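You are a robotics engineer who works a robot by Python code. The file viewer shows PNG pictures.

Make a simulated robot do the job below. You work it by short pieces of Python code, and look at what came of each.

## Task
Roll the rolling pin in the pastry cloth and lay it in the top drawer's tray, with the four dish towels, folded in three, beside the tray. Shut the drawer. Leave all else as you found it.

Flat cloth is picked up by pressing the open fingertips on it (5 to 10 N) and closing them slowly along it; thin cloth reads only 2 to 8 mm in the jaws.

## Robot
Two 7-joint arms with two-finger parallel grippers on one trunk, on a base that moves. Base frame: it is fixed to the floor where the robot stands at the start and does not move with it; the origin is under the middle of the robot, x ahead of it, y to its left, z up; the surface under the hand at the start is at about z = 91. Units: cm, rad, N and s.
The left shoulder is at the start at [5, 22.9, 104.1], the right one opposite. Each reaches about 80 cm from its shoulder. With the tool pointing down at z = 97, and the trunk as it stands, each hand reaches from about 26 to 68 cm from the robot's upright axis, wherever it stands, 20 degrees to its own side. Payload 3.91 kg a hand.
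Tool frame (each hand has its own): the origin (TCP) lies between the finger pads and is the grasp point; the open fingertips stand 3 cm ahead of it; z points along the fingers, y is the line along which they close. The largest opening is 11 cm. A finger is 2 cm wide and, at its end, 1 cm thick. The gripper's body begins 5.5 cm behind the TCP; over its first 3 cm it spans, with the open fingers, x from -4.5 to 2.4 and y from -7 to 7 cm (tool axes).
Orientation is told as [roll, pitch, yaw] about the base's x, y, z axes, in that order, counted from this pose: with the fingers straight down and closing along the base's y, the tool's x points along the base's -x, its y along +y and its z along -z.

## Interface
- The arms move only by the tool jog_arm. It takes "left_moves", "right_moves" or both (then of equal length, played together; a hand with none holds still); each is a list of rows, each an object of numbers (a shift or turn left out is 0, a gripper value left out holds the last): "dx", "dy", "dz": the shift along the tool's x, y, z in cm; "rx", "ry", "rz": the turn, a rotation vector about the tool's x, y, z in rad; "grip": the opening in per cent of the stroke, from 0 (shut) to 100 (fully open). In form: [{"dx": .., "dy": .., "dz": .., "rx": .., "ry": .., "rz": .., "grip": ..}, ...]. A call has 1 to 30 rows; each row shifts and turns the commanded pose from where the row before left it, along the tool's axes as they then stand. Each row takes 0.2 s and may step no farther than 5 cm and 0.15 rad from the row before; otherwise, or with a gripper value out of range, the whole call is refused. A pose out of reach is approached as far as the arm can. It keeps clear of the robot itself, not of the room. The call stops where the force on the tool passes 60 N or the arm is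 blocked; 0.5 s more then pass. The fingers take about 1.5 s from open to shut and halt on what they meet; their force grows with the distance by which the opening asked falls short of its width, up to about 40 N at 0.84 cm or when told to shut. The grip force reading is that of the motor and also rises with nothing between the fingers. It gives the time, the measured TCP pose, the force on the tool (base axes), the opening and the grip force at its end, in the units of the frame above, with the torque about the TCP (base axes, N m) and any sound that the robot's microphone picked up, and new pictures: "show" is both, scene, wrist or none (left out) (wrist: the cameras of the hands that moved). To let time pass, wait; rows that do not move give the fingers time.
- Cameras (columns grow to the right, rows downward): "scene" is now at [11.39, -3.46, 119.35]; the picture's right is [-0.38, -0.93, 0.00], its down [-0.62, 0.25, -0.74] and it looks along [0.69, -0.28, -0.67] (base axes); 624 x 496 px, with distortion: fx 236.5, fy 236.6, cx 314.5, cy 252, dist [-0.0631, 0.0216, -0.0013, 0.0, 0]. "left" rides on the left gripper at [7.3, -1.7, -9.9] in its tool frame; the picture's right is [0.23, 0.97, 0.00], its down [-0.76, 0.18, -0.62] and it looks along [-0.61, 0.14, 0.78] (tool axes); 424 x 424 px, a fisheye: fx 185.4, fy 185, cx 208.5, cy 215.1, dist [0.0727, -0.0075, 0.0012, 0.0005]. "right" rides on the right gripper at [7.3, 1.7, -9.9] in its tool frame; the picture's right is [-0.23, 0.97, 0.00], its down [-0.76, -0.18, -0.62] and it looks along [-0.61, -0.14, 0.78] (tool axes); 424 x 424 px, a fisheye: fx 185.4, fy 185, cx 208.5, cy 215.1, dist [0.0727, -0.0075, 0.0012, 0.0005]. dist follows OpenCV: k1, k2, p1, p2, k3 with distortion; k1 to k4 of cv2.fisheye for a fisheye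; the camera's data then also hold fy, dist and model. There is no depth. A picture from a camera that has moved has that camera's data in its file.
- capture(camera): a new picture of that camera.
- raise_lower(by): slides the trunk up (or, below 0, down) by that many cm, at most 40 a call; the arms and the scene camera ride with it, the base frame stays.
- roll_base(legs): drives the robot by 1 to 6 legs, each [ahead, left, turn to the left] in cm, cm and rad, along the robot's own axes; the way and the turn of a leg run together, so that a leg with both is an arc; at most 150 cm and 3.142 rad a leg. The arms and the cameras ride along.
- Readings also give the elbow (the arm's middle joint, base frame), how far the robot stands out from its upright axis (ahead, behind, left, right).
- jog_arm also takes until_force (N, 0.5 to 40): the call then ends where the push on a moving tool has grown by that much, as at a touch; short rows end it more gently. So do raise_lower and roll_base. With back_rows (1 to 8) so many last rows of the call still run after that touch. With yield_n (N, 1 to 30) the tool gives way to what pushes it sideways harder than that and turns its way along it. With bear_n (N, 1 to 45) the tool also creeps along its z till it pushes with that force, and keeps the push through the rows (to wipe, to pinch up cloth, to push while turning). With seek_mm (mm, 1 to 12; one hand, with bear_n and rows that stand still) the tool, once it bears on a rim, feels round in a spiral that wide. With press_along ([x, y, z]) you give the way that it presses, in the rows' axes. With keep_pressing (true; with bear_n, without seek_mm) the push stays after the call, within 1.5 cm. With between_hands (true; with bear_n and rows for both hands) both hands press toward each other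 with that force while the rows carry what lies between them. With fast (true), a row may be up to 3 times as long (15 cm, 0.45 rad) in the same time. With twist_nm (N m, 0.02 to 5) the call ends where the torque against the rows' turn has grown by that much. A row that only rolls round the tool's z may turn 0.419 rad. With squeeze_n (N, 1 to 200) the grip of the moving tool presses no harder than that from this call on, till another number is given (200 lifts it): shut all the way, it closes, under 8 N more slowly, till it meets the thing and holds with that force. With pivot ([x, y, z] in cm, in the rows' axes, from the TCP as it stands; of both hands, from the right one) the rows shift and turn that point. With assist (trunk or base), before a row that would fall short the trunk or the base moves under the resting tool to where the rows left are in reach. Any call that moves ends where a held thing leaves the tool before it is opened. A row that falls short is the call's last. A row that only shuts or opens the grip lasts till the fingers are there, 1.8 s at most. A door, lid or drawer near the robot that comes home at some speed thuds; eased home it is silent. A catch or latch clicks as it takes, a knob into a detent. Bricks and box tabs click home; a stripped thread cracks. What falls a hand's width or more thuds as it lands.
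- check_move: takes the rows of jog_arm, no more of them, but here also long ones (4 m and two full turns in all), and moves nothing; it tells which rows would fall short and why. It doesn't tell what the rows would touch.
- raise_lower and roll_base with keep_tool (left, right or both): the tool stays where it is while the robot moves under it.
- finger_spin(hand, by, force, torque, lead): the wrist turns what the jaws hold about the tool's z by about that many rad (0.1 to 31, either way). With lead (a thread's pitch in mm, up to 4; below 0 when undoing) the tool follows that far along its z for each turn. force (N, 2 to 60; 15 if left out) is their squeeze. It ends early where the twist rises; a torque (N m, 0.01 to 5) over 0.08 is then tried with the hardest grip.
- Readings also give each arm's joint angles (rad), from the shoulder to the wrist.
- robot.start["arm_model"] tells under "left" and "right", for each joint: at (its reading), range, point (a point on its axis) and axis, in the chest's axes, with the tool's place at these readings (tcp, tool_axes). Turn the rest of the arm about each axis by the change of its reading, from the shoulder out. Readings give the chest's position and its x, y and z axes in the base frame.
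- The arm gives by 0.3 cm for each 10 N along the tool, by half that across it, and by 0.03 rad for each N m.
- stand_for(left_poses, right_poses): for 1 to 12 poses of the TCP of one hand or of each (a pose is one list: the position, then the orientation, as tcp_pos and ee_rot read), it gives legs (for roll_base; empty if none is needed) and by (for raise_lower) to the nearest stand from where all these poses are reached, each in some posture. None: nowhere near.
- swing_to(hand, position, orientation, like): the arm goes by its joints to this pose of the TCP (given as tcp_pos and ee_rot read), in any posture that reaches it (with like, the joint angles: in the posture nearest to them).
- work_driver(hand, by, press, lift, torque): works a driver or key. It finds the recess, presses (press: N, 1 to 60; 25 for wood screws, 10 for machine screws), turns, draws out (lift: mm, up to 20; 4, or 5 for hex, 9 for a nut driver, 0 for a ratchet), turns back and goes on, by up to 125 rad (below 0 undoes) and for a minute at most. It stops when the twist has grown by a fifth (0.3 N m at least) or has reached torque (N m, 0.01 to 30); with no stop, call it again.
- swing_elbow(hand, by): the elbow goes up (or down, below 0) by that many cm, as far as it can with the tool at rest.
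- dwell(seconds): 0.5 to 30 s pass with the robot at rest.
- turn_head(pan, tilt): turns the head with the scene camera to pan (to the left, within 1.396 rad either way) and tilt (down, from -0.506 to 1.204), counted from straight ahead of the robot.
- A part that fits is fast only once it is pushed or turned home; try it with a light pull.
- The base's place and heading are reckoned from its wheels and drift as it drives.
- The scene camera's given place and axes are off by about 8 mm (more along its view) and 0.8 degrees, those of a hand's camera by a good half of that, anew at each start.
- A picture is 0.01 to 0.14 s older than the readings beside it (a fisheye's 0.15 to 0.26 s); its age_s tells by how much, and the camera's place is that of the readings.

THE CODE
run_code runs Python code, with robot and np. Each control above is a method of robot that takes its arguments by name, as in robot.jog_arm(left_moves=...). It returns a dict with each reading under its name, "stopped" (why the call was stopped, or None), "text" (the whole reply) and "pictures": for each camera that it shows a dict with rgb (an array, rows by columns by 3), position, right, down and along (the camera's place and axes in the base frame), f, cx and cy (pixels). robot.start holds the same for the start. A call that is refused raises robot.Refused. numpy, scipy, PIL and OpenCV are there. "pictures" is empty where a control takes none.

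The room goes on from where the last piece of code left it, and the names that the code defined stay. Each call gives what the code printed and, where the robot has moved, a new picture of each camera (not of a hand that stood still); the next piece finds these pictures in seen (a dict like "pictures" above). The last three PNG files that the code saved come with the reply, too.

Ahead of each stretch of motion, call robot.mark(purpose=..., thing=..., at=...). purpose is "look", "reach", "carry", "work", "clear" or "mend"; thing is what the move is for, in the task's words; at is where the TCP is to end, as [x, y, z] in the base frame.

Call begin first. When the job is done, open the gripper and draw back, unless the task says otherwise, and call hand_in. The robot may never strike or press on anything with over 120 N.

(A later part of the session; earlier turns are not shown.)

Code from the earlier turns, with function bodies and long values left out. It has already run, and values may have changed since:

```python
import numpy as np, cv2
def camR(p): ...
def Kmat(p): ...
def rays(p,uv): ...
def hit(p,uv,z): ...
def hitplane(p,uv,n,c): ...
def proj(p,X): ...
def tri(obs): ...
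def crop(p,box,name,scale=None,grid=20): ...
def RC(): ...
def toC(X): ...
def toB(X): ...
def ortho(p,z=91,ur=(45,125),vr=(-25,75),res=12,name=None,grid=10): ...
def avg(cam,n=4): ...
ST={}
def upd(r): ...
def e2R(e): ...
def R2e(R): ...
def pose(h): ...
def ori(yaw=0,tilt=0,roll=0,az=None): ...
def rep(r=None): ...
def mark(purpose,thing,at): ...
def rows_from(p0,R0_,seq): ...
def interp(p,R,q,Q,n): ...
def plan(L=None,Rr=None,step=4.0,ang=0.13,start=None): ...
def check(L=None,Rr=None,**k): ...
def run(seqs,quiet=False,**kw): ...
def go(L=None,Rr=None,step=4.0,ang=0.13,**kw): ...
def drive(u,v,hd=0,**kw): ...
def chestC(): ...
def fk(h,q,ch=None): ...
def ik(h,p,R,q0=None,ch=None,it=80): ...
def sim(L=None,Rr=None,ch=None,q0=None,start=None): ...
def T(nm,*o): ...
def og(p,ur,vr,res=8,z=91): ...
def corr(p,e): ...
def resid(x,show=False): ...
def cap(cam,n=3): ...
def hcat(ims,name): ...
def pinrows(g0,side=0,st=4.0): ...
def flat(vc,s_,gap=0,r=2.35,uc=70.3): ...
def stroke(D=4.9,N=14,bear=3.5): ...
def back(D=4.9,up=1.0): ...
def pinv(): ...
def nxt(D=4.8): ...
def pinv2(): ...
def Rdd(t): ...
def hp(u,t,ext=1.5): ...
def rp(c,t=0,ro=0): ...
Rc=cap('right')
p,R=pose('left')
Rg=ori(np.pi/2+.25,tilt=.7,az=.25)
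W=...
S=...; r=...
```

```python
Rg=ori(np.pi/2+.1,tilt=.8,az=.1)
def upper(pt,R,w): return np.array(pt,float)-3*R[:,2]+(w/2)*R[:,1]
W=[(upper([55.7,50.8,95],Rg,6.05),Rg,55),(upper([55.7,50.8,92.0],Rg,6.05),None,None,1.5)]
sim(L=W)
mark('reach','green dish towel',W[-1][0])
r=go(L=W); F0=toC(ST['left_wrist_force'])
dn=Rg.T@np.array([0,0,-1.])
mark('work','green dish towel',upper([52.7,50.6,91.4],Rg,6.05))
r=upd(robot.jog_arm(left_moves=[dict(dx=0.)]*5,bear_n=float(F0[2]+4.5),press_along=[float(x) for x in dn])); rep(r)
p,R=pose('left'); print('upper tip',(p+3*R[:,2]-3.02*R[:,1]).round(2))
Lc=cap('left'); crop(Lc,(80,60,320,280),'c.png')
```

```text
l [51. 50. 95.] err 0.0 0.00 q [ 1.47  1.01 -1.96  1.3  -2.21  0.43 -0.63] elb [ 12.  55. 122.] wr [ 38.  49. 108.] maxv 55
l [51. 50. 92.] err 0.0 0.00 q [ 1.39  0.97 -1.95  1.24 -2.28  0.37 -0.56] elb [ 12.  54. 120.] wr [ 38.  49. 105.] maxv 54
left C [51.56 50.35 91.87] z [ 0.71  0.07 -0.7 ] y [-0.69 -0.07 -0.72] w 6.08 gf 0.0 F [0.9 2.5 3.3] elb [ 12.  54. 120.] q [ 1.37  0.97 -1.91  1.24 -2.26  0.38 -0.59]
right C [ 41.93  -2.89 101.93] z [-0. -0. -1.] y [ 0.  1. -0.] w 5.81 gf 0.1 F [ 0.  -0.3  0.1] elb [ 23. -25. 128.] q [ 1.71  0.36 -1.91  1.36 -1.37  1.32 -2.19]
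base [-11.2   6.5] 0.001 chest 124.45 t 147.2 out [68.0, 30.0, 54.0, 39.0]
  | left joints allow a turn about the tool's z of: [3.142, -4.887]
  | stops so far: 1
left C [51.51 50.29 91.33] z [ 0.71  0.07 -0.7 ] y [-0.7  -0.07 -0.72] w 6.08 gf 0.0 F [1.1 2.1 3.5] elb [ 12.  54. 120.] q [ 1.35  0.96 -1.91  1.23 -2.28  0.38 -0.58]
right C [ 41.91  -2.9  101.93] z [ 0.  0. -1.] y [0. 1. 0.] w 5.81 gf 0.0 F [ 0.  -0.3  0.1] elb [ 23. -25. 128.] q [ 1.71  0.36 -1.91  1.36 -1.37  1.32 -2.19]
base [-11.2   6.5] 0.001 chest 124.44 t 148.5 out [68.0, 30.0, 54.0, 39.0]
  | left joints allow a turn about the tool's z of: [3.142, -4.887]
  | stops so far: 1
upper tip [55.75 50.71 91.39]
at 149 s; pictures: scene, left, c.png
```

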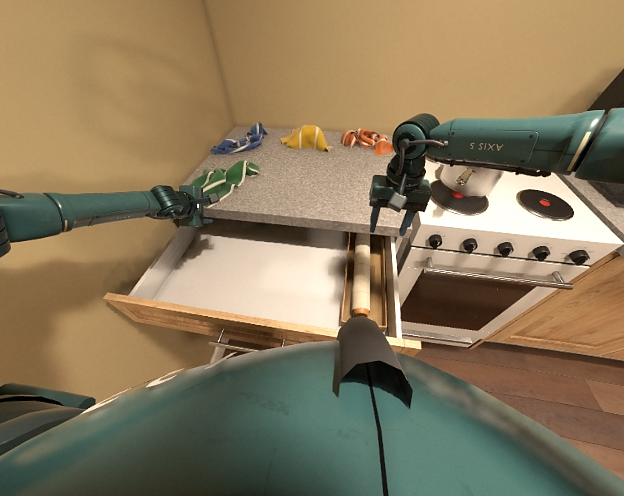

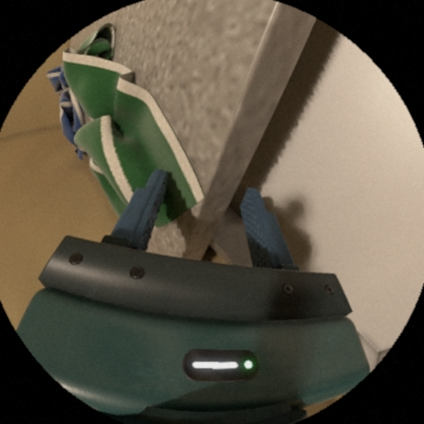

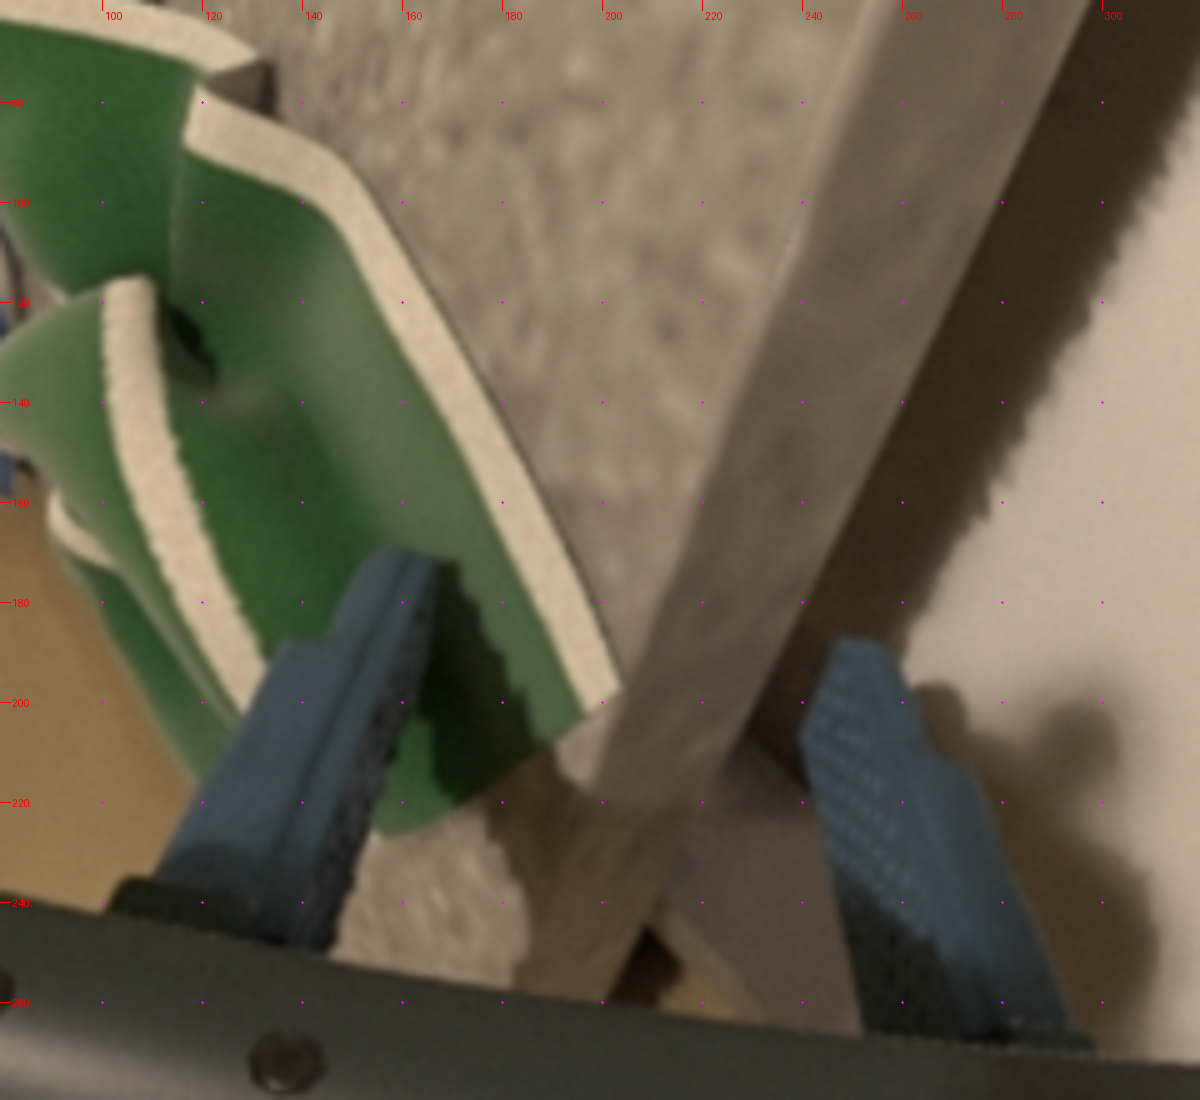

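```python
d=Rg.T@np.array([-.375,-.02,0]); row=dict(dx=float(d[0]),dy=float(d[1]),dz=float(d[2]))
r=upd(robot.jog_arm(left_moves=[dict(dx=0.)]*4+[row]*8,bear_n=float(F0[2]+4.5),press_along=[float(x) for x in dn])); rep(r)
p,R=pose('left'); print('upper tip',(p+3*R[:,2]-3.02*R[:,1]).round(2))
Lc=cap('left'); crop(Lc,(80,60,320,280),'c.png')
```

```text
left C [48.6  50.23 91.14] z [ 0.72  0.07 -0.69] y [-0.69 -0.07 -0.72] w 6.12 gf 2.5 F [2.3 2.1 8.6] elb [ 10.  55. 119.] q [ 1.29  1.06 -1.83  1.37 -2.46  0.42 -0.46]
right C [ 41.88  -2.94 101.95] z [ 0.  0. -1.] y [0. 1. 0.] w 5.81 gf 0.1 F [-0.1 -0.4  0.1] elb [ 23. -25. 128.] q [ 1.71  0.36 -1.91  1.36 -1.37  1.32 -2.19]
base [-11.2   6.5] 0.001 chest 124.45 t 151.3 out [65.0, 30.0, 55.0, 39.0]
  | left joints allow a turn about the tool's z of: [3.316, -4.887]
  | stops so far: 1
upper tip [52.83 50.67 91.26]
at 151 s; pictures: scene, left, c.png
```

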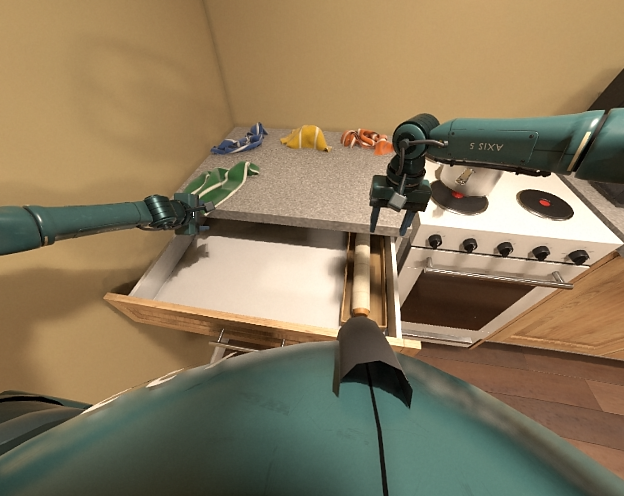

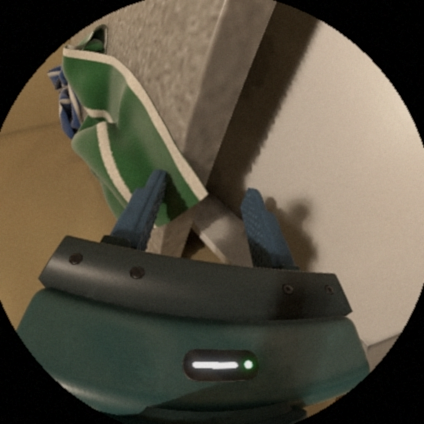

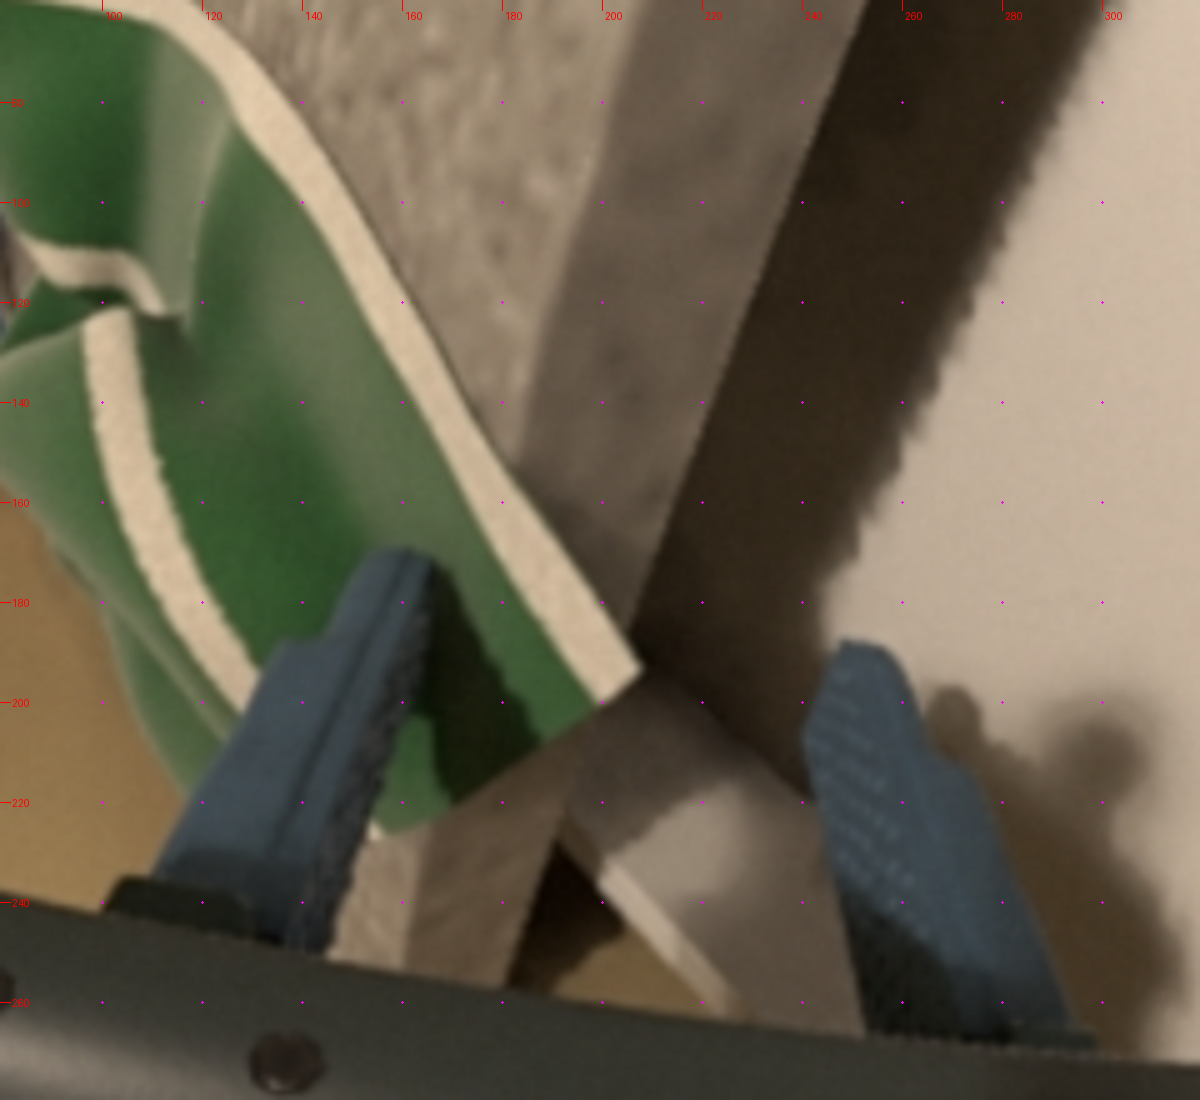

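```python
mark('reach','green dish towel',upper([52,50.5,91.7],Rg,.3))
tp=[52.05,50.45,91.8]
r=go(L=[(upper([52.8,50.6,91.8],Rg,6.05),Rg,None),(upper(tp,Rg,6.05),None,None),(upper(tp,Rg,4.4),None,45),(upper(tp,Rg,3),None,32),(upper(tp,Rg,1.6),None,20),(upper(tp,Rg,.4),None,8),(None,None,0)],squeeze_n=200)
Lc=cap('left'); crop(Lc,(80,60,320,280),'c.png')
```

```text
left C [49.68 50.15 93.4 ] z [ 0.71  0.07 -0.7 ] y [-0.7  -0.07 -0.71] w 0.19 gf 15.1 F [0.8 2.6 3.9] elb [ 10.  55. 120.] q [ 1.37  1.05 -1.86  1.36 -2.31  0.46 -0.59]
right C [ 41.91  -2.9  101.93] z [ 0.  0. -1.] y [0. 1. 0.] w 5.81 gf 0.1 F [-0.1 -0.4  0.1] elb [ 23. -25. 128.] q [ 1.71  0.36 -1.91  1.36 -1.37  1.32 -2.19]
base [-11.2   6.5] 0.001 chest 124.44 t 158.1 out [64.0, 30.0, 55.0, 39.0]
  | left joints allow a turn about the tool's z of: [2.967, -4.887]
  | stops so far: 1
at 158 s; pictures: scene, left, c.png
```

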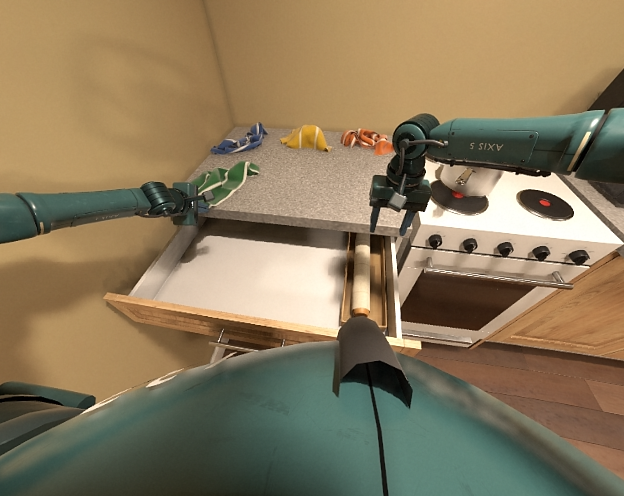

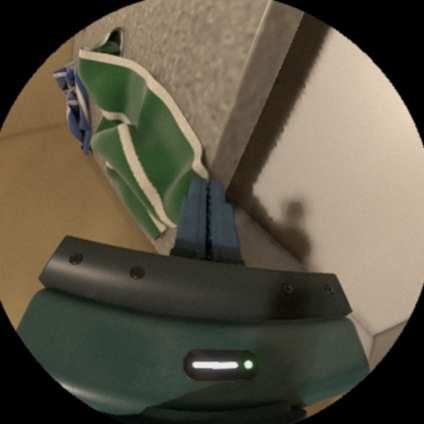

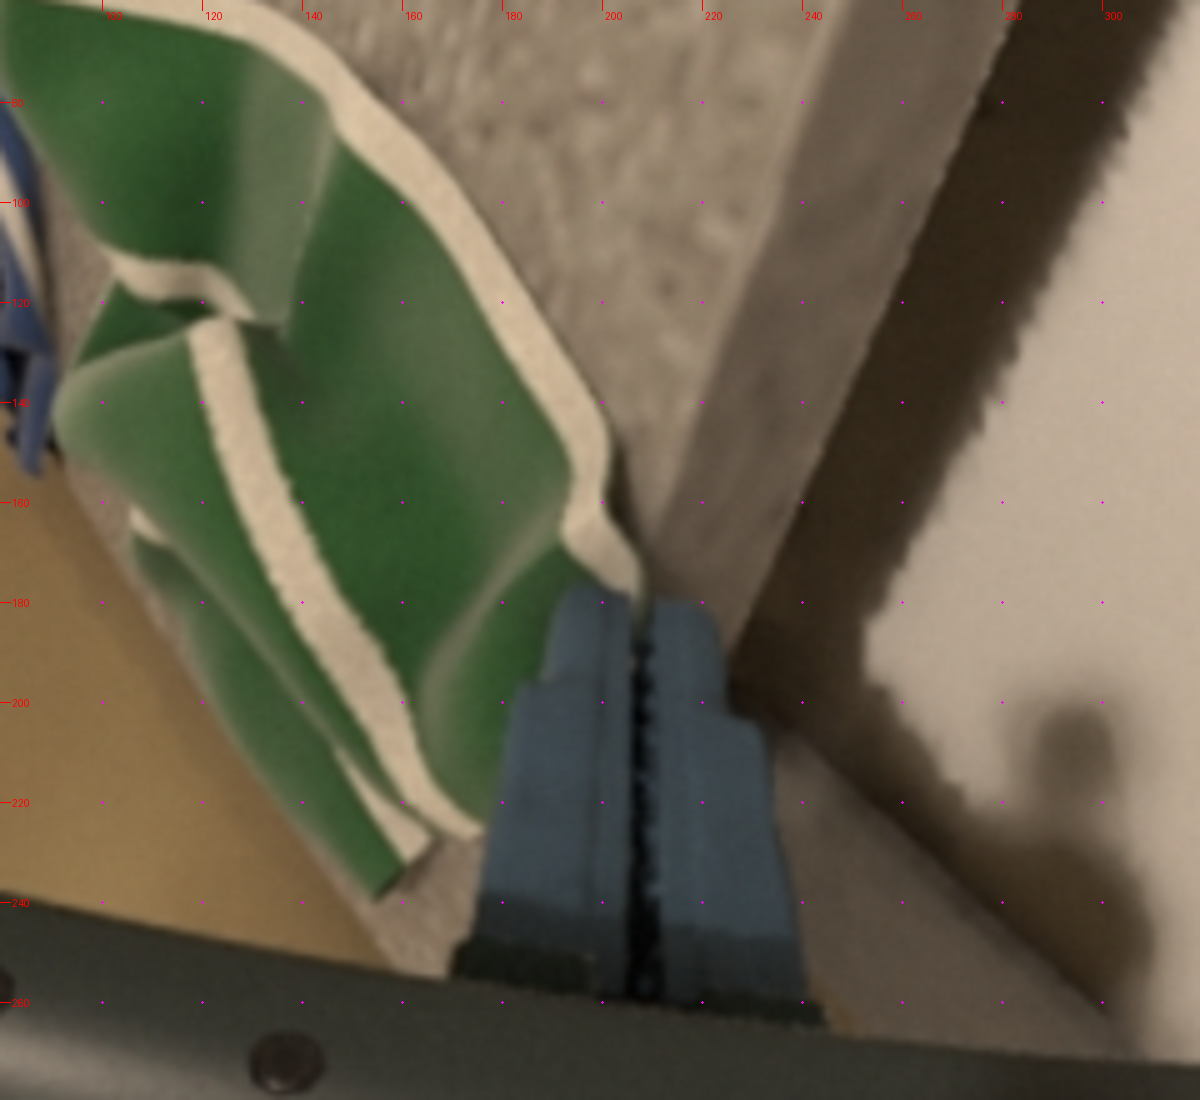

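```python
Rh=ori(np.pi/2,tilt=.5,az=-.9)
W=[([50,46,106],ori(np.pi/2,tilt=.6,az=0),None),([50,34,122],ori(np.pi/2,tilt=.5,az=-.5),None),([43,24,135],Rh,None)]
sim(L=W); r=check(L=W)
if 'every row' in r['text']:
    mark('carry','green dish towel',[43,24,135])
    r=go(L=W,step=3.5)
    S=cap('scene'); crop(S,(200,0,440,330),'c.png')
```

```text
l [ 50.  46. 106.] err 0.0 0.00 q [ 1.73  1.04 -1.89  1.44 -1.75  0.85 -1.06] elb [ 11.  55. 127.] wr [ 39.  46. 122.] maxv 56
l [ 50.  34. 122.] err 0.0 0.00 q [ 1.95  0.81 -1.72  1.3  -1.35  1.26 -1.08] elb [ 15.  50. 133.] wr [ 42.  38. 139.] maxv 54
l [ 43.  24. 135.] err 0.0 0.00 q [ 2.14  0.66 -1.59  1.28 -1.11  1.52 -0.86] elb [ 15.  47. 138.] wr [ 37.  31. 152.] maxv 49
every row is in reach
left C [ 43.02  24.18 135.07] z [ 0.3  -0.38 -0.88] y [-0.95 -0.06 -0.3 ] w 0.15 gf 14.3 F [0.4 2.7 0. ] elb [ 16.  47. 138.] q [ 2.13  0.66 -1.57  1.27 -1.13  1.53 -0.86]
right C [ 41.93  -2.88 101.91] z [-0. -0. -1.] y [ 0.  1. -0.] w 5.81 gf 0.1 F [ 0.2 -0.4  0.2] elb [ 23. -25. 128.] q [ 1.71  0.36 -1.91  1.35 -1.38  1.32 -2.19]
base [-11.2   6.5] 0.001 chest 124.52 t 161.9 out [58.0, 30.0, 47.0, 39.0]
  | left joints allow a turn about the tool's z of: [2.094, -4.189]
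  | stops so far: 1
at 163 s; pictures: scene, left, c.png
```

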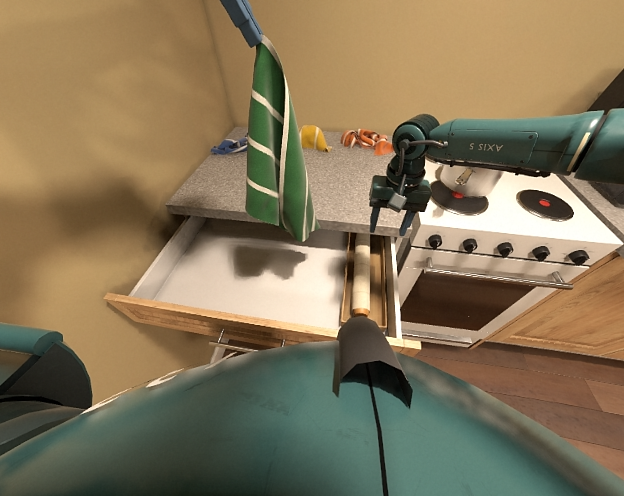

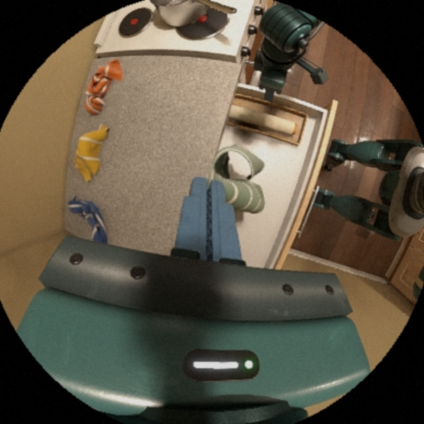

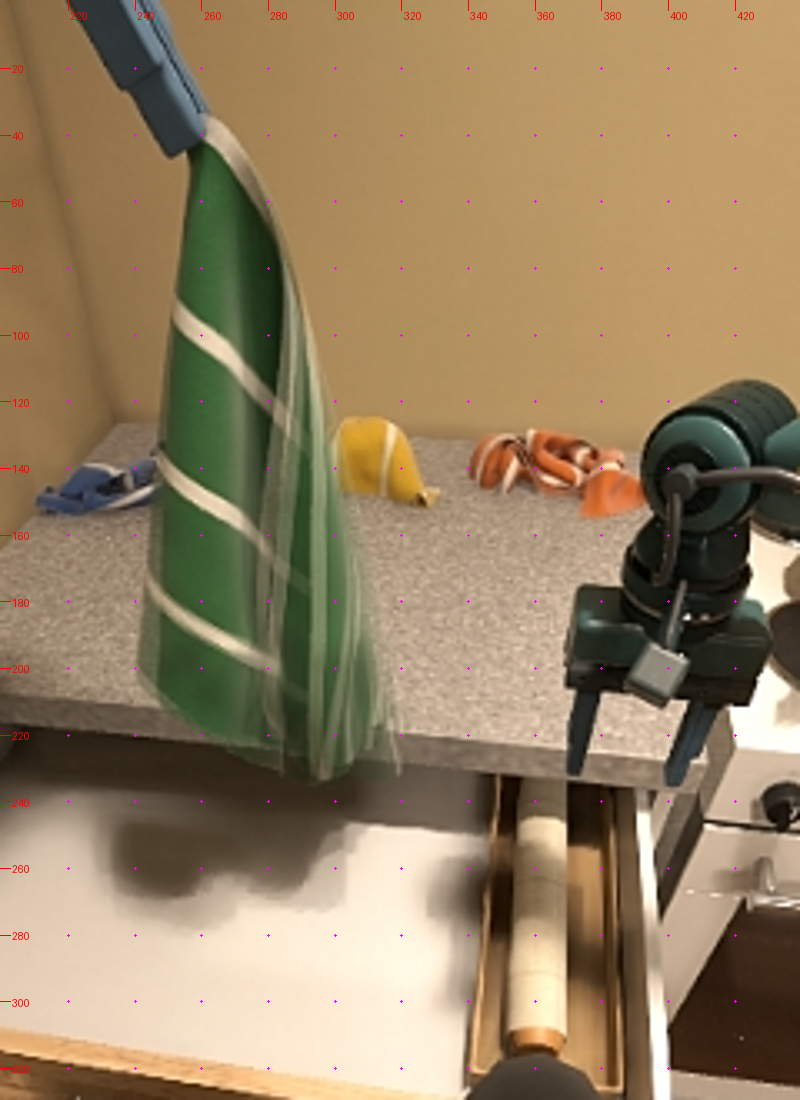

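```python
r=upd(robot.dwell(seconds=3))
S=cap('scene',2); Lc=cap('left',2); Rc=cap('right',2)
crop(S,(220,20,350,260),'c.png',grid=10); crop(Lc,(180,110,424,270),'l.png',grid=10); crop(Rc,(0,0,424,424),'r.png')
```

```text
at 168 s; pictures: scene, c.png, l.png, r.png
```

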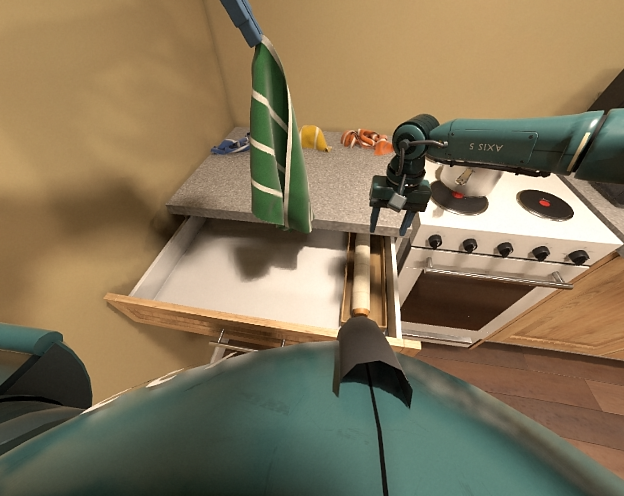

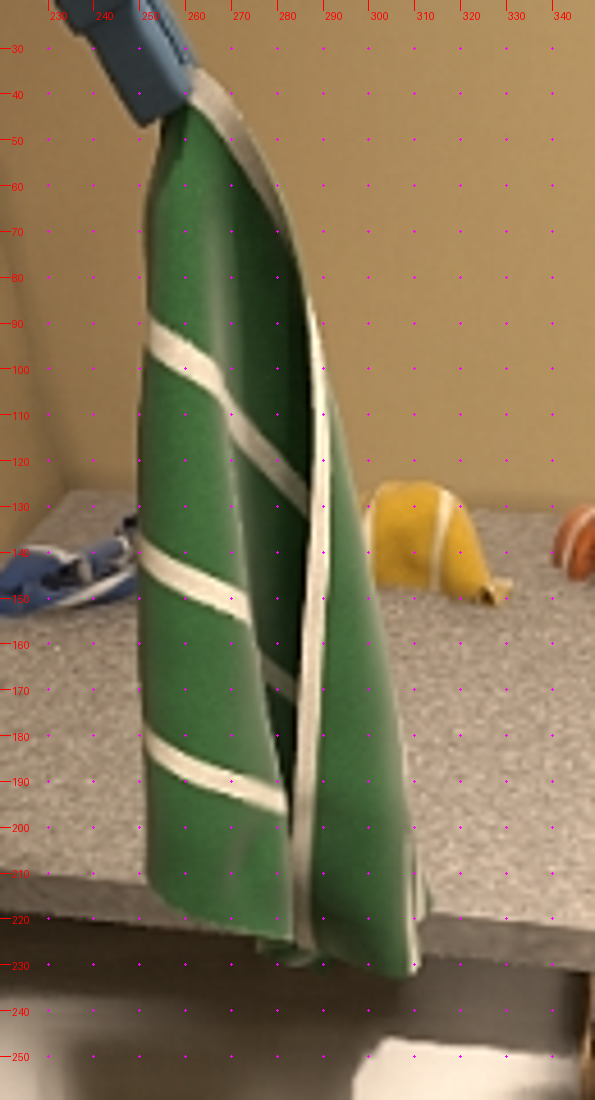

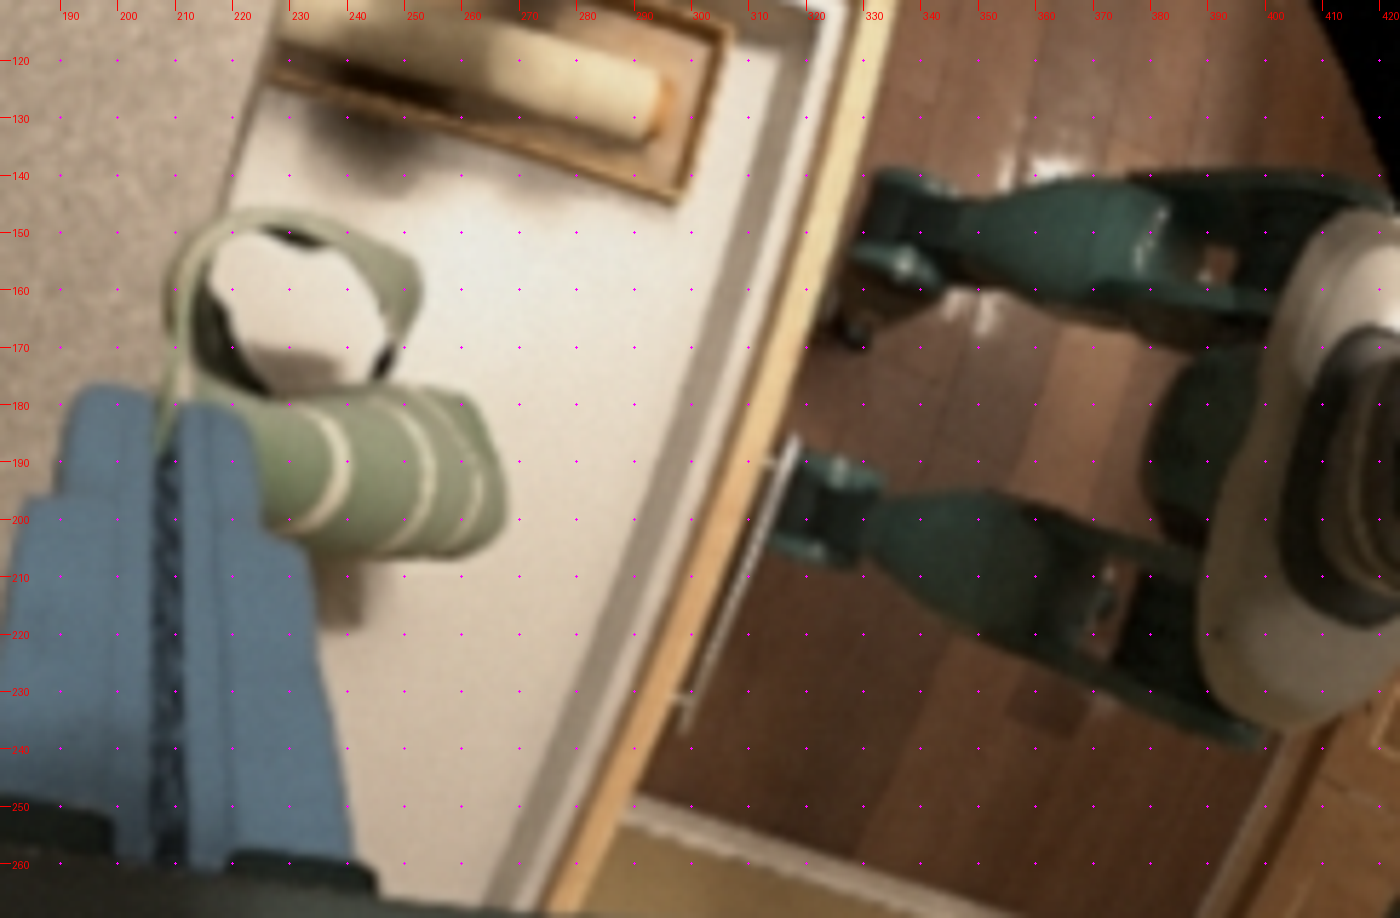

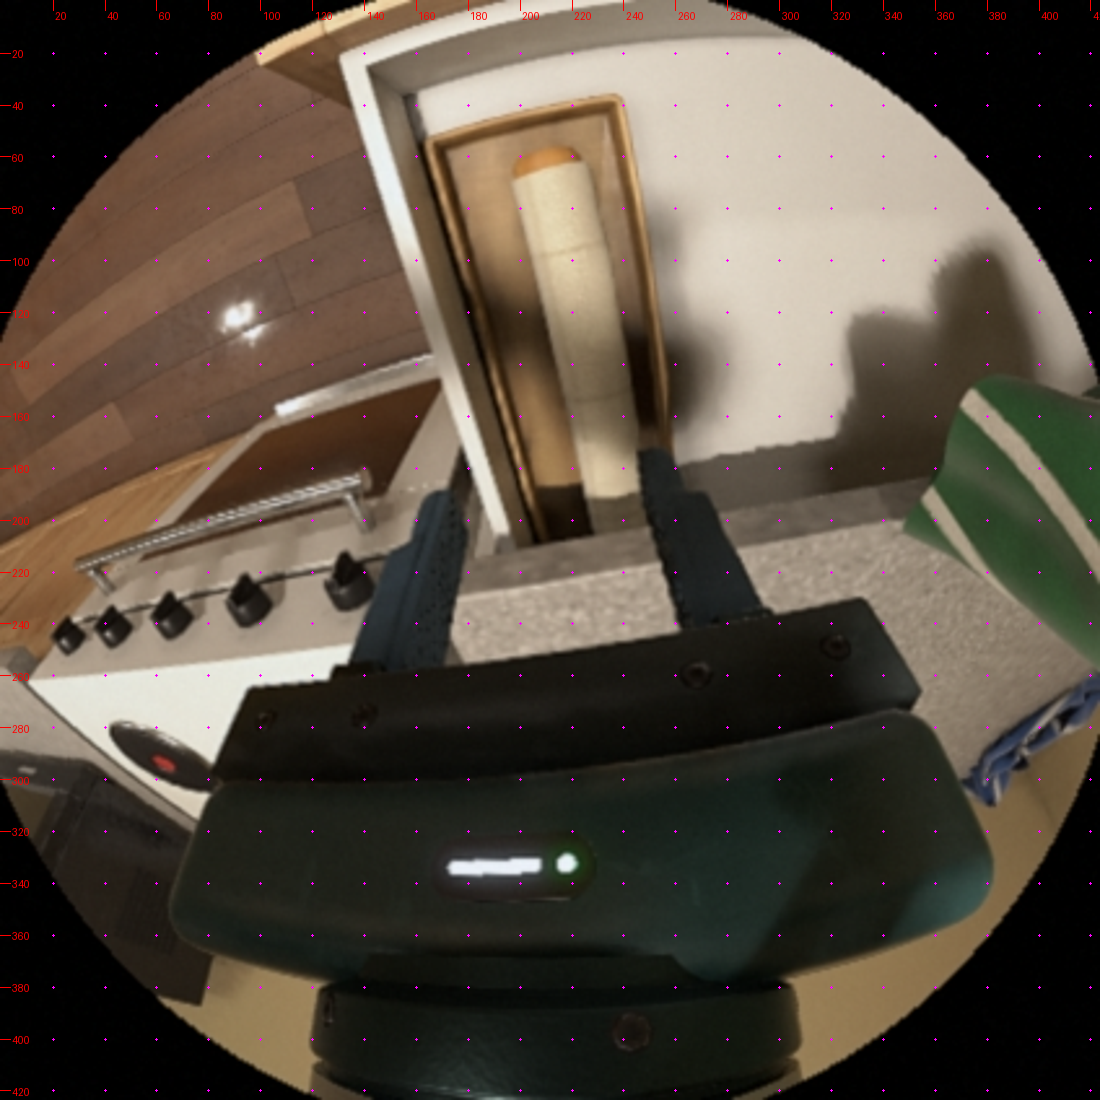

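```python
rep()
p,R=pose('left'); tipA=p+3*R[:,2]; print('tip',tipA.round(1))
def T(nm,*o):
    X,e=tri(o); print(nm,toC(X).round(1),np.round(e,2),'dist to tip',round(float(np.linalg.norm(toC(X)-tipA)),1)); return toC(X)
D=T('D',(S,(285,227)),(Lc,(247,174)))
T('stripe2 end',(S,(309.5,231)),(Rc,(373,151)))
T('stripe3 end',(S,(312,220)),(Rc,(357,188)))
T('left cone low',(S,(268,220)),(Lc,(268,197)))
for z in(80,90,100): print(z,'waist',toC(hit(Lc,[(379,188),(390,215)],z)).round(1).tolist())
print(toC(S['position']))
```

```text
left C [ 42.99  24.13 135.07] z [ 0.3  -0.38 -0.88] y [-0.95 -0.06 -0.3 ] w 0.15 gf 14.1 F [ 0.   2.9 -0.2] elb [ 16.  47. 138.] q [ 2.13  0.66 -1.57  1.27 -1.13  1.53 -0.86]
right C [ 41.92  -2.9  101.93] z [ 0.  0. -1.] y [0. 1. 0.] w 5.81 gf 0.0 F [ 0.2 -0.4  0.2] elb [ 23. -25. 128.] q [ 1.71  0.36 -1.91  1.35 -1.38  1.32 -2.19]
base [-11.2   6.5] 0.001 chest 124.52 t 168.1 out [58.0, 30.0, 47.0, 39.0]
tip [ 43.9  23.  132.4]
D [41.2 21.3 97.5] [0.21 0.21] dist to tip 35.1
stripe2 end [42.  15.6 96. ] [0.05 0.05] dist to tip 37.3
stripe3 end [48.1 15.9 94.2] [0.05 0.05] dist to tip 39.1
left cone low [ 35.4  23.9 104.5] [0.76 0.76] dist to tip 29.2
80 waist [[-9.3, 8.7, 80.0], [-19.4, 16.4, 80.0]]
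90 waist [[-1.7, 10.7, 90.0], [-10.3, 17.2, 90.0]]
100 waist [[5.8, 12.6, 100.0], [-1.2, 17.9, 100.0]]
[  0.23373912   7.62367298 137.94458031]
at 168 s; pictures: none, as the robot has not moved
```

```python
Lc=cap('left',2); S=cap('scene',2)
a=ortho(Lc,z=100,ur=(28,58),vr=(8,38),res=24,grid=5); b=crop(S,(220,20,350,260),None,scale=3,grid=10)
hcat([a,b],'o.png')
sim(L=[([43,24,135],ori(np.pi/2-.8,tilt=.2,az=-.9),None),([43,24,135],ori(0),None),([43,24,135],ori(-.5),None),([35,35,120],ori(-.8),None),([30,35,100],ori(-1.0),None),([35,35,82],ori(-1.1),None)],
    Rr=[([42,0,104],ori(-.8,tilt=.6,az=np.pi/2),None),([42,10,104],ori(-np.pi/2,tilt=1.4,az=np.pi/2),None),([42,18,104],ori(-np.pi/2-.6,tilt=1.4,az=np.pi/2-.6),None),([42,18,104],ori(-np.pi/2-1.2,tilt=1.4,az=np.pi/2-1.2),None),([35,9,120],ori(-np.pi/2,tilt=.3,az=np.pi/2),None),([35,9,82],ori(-np.pi/2,tilt=.1,az=np.pi/2),None)])
```

```text
l [ 43.  24. 135.] err 0.0 0.00 q [ 2.13  0.46 -1.57  1.02 -1.19  1.84 -1.71] elb [ 18.  41. 140.] wr [ 41.  27. 154.] maxv 45
l [ 43.  24. 135.] err 0.0 0.00 q [ 2.19  0.3  -1.76  0.82 -1.13  1.97 -2.59] elb [ 19.  37. 142.] wr [ 43.  24. 154.] maxv 40
l [ 43.  24. 135.] err 1.1 0.05 q [ 2.14  0.37 -1.62  0.95 -1.22  1.97 -2.96] elb [ 19.  39. 140.] wr [ 42.  24. 153.] maxv 39
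l [ 35.  35. 120.] err 2.4 0.11 q [ 1.65  0.92 -1.22  1.77 -1.46  1.97 -2.96] elb [ 14.  53. 127.] wr [ 33.  33. 139.] maxv 53
l [ 30.  35. 100.] err 2.2 0.18 q [ 2.15  0.86 -2.53  2.1  -1.6   1.   -2.96] elb [ 12.  52. 135.] wr [ 27.  32. 118.] maxv 55
l [35. 35. 82.] err 2.2 0.16 q [ 1.63  0.64 -2.53  1.66 -1.86  0.65 -2.96] elb [ 19.  47. 124.] wr [ 31.  33. 100.] maxv 51
r [ 42.   0. 104.] err 0.0 0.00 q [ 1.57  0.58 -1.73  1.43 -1.09  0.99 -1.66] elb [ 21. -32. 124.] wr [ 42. -11. 120.] maxv -27
r [ 42.  10. 104.] err 0.0 0.00 q [ 1.12  0.46 -1.38  1.26 -0.48  0.77 -1.6 ] elb [ 20. -28. 112.] wr [ 42.  -9. 107.] maxv -28
r [ 42.  18. 104.] err 0.0 0.00 q [ 1.24  0.35 -1.7   1.59 -0.46 -0.34 -1.36] elb [ 22. -25. 115.] wr [ 31.   3. 107.] maxv -25
r [ 42.  18. 104.] err 0.0 0.00 q [ 1.21  0.12 -1.73  1.63 -0.27 -1.18 -1.45] elb [ 23. -18. 113.] wr [ 25.  11. 107.] maxv -18
r [ 35.   9. 120.] err 3.3 0.40 q [ 1.5   0.34 -1.08  1.71  1.55 -1.72 -2.96] elb [ 24. -25. 123.] wr [ 31.   1. 137.] maxv -22
r [35.  9. 82.] err 8.2 0.46 q [ 1.69 -0.16 -2.53  1.42  1.59 -0.43 -2.96] elb [ 24. -10. 127.] wr [ 31.   7. 103.] maxv -10
at 168 s; pictures: o.png
```

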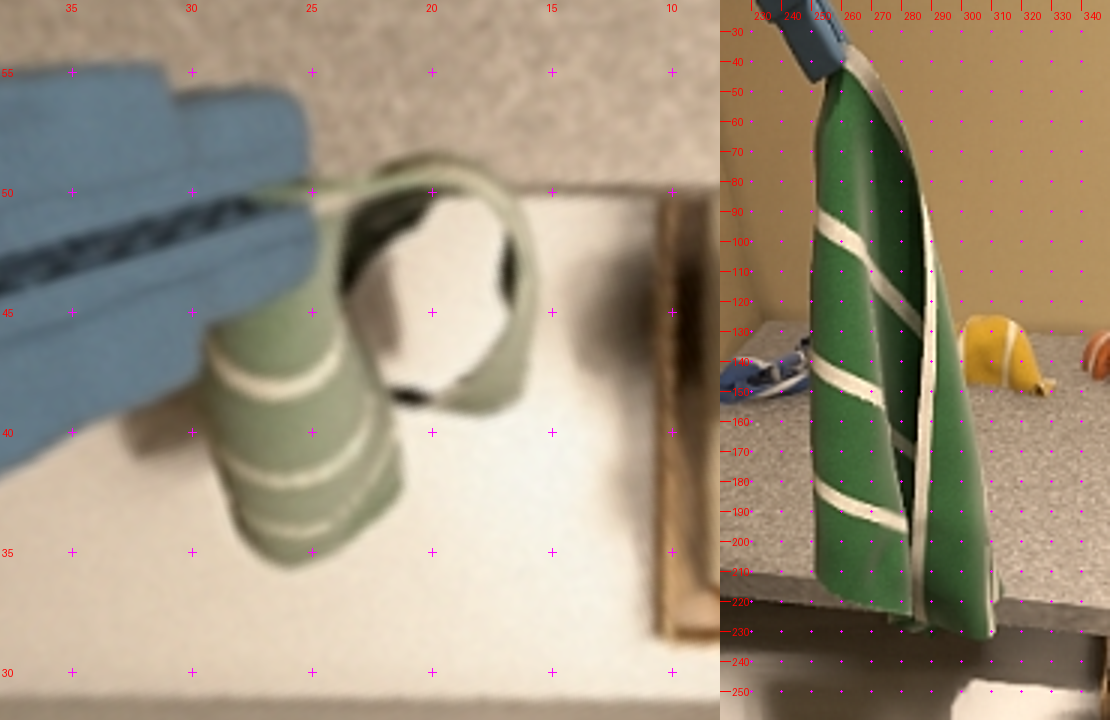

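```python
def side(az,t=1.45): return ori(az-np.pi,tilt=t,az=az)
print(side(np.pi/2).round(2))
yw=[np.pi/2+.9,np.pi/2+1.8,np.pi/2+2.7,np.pi/2+3.5]
Lw=[([43.2,23.8,134],ori(yw[0],tilt=.38,az=-.9),None),([43.4,23.6,133],ori(yw[1],tilt=.26,az=-.9),None),([43.6,23.4,132],ori(yw[2],tilt=.16,az=-.9),None),([43.8,23.2,131],ori(yw[3],tilt=.1,az=-.9),None)]
Rw=[([41,-2,103],ori(-.6,tilt=.35,az=np.pi/2),None),([39,0,104],ori(-1.3,tilt=.85,az=np.pi/2),None),([37,3,103],side(1.45,1.3),None),([35,6,102],side(.95),None)]
sim(Lw,Rw); r=check(Lw,Rw)
if 'every row' in r['text']:
    mark('reach','green dish towel',[35,6,102])
    r=go(Lw,Rw,ang=.145)
    r=upd(robot.dwell(seconds=2.5))
    S=cap('scene',2); Lc=cap('left',2); Rc=cap('right',2)
    crop(S,(220,30,400,300),'c.png',grid=10); ortho(Lc,z=100,ur=(28,58),vr=(8,38),res=24,grid=5,name='o.png'); crop(Rc,(60,0,360,290),'r.png',grid=10)
```

```text
[[-0.    1.    0.  ]
 [ 0.12 -0.    0.99]
 [ 0.99  0.   -0.12]]
l [ 43.  24. 134.] err 0.0 0.00 q [ 2.18  0.58 -1.7   1.2  -1.07  1.58  0.01] elb [ 16.  45. 140.] wr [ 39.  29. 152.] maxv 46
l [ 43.  24. 133.] err 0.0 0.00 q [ 2.23  0.5  -1.84  1.12 -1.    1.63  0.86] elb [ 16.  42. 141.] wr [ 40.  27. 151.] maxv 44
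l [ 44.  23. 132.] err 0.0 0.00 q [ 2.27  0.41 -1.98  1.05 -0.92  1.65  1.71] elb [ 17.  40. 143.] wr [ 42.  26. 151.] maxv 42
l [ 44.  23. 131.] err 0.0 0.00 q [ 2.3   0.35 -2.12  1.02 -0.84  1.65  2.47] elb [ 17.  38. 144.] wr [ 43.  25. 150.] maxv 40
r [ 41.  -2. 103.] err 0.0 0.00 q [ 1.66  0.54 -1.82  1.47 -1.24  1.11 -1.71] elb [ 21. -31. 126.] wr [ 41.  -9. 121.] maxv -28
r [ 39.   0. 104.] err 0.0 0.00 q [ 1.48  0.72 -1.69  1.58 -0.92  0.82 -1.33] elb [ 18. -35. 122.] wr [ 39. -14. 117.] maxv -32
r [ 37.   3. 103.] err 0.0 0.00 q [ 1.1   0.78 -1.45  1.66 -0.58  0.55 -1.47] elb [ 15. -37. 114.] wr [ 35. -15. 108.] maxv -36
r [ 35.   6. 102.] err 0.0 0.00 q [ 0.87  0.77 -1.44  1.97 -0.65 -0.26 -1.49] elb [ 12. -36. 110.] wr [ 24.  -9. 104.] maxv -36
every row is in reach
left C [ 43.85  23.16 131.03] z [ 0.07 -0.08 -0.99] y [0.94 0.35 0.04] w 0.15 gf 14.0 F [-0.2  1.  -0.2] elb [ 17.  38. 144.] q [ 2.31  0.35 -2.12  1.02 -0.83  1.64  2.47]
right C [ 34.95   5.97 102.07] z [ 0.57  0.81 -0.12] y [ 0.82 -0.58  0.  ] w 5.81 gf 0.1 F [0.  0.  0.2] elb [ 12. -37. 110.] q [ 0.89  0.77 -1.46  1.97 -0.67 -0.26 -1.46]
base [-11.2   6.5] 0.001 chest 124.5 t 174.4 out [61.0, 30.0, 39.0, 49.0]
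  | left joints allow a turn about the tool's z of: [5.585, -0.698]
  | right joints allow a turn about the tool's z of: [5.934, -2.443]
  | stops so far: 1
at 179 s; pictures: scene, right, left, c.png, o.png, r.png
```

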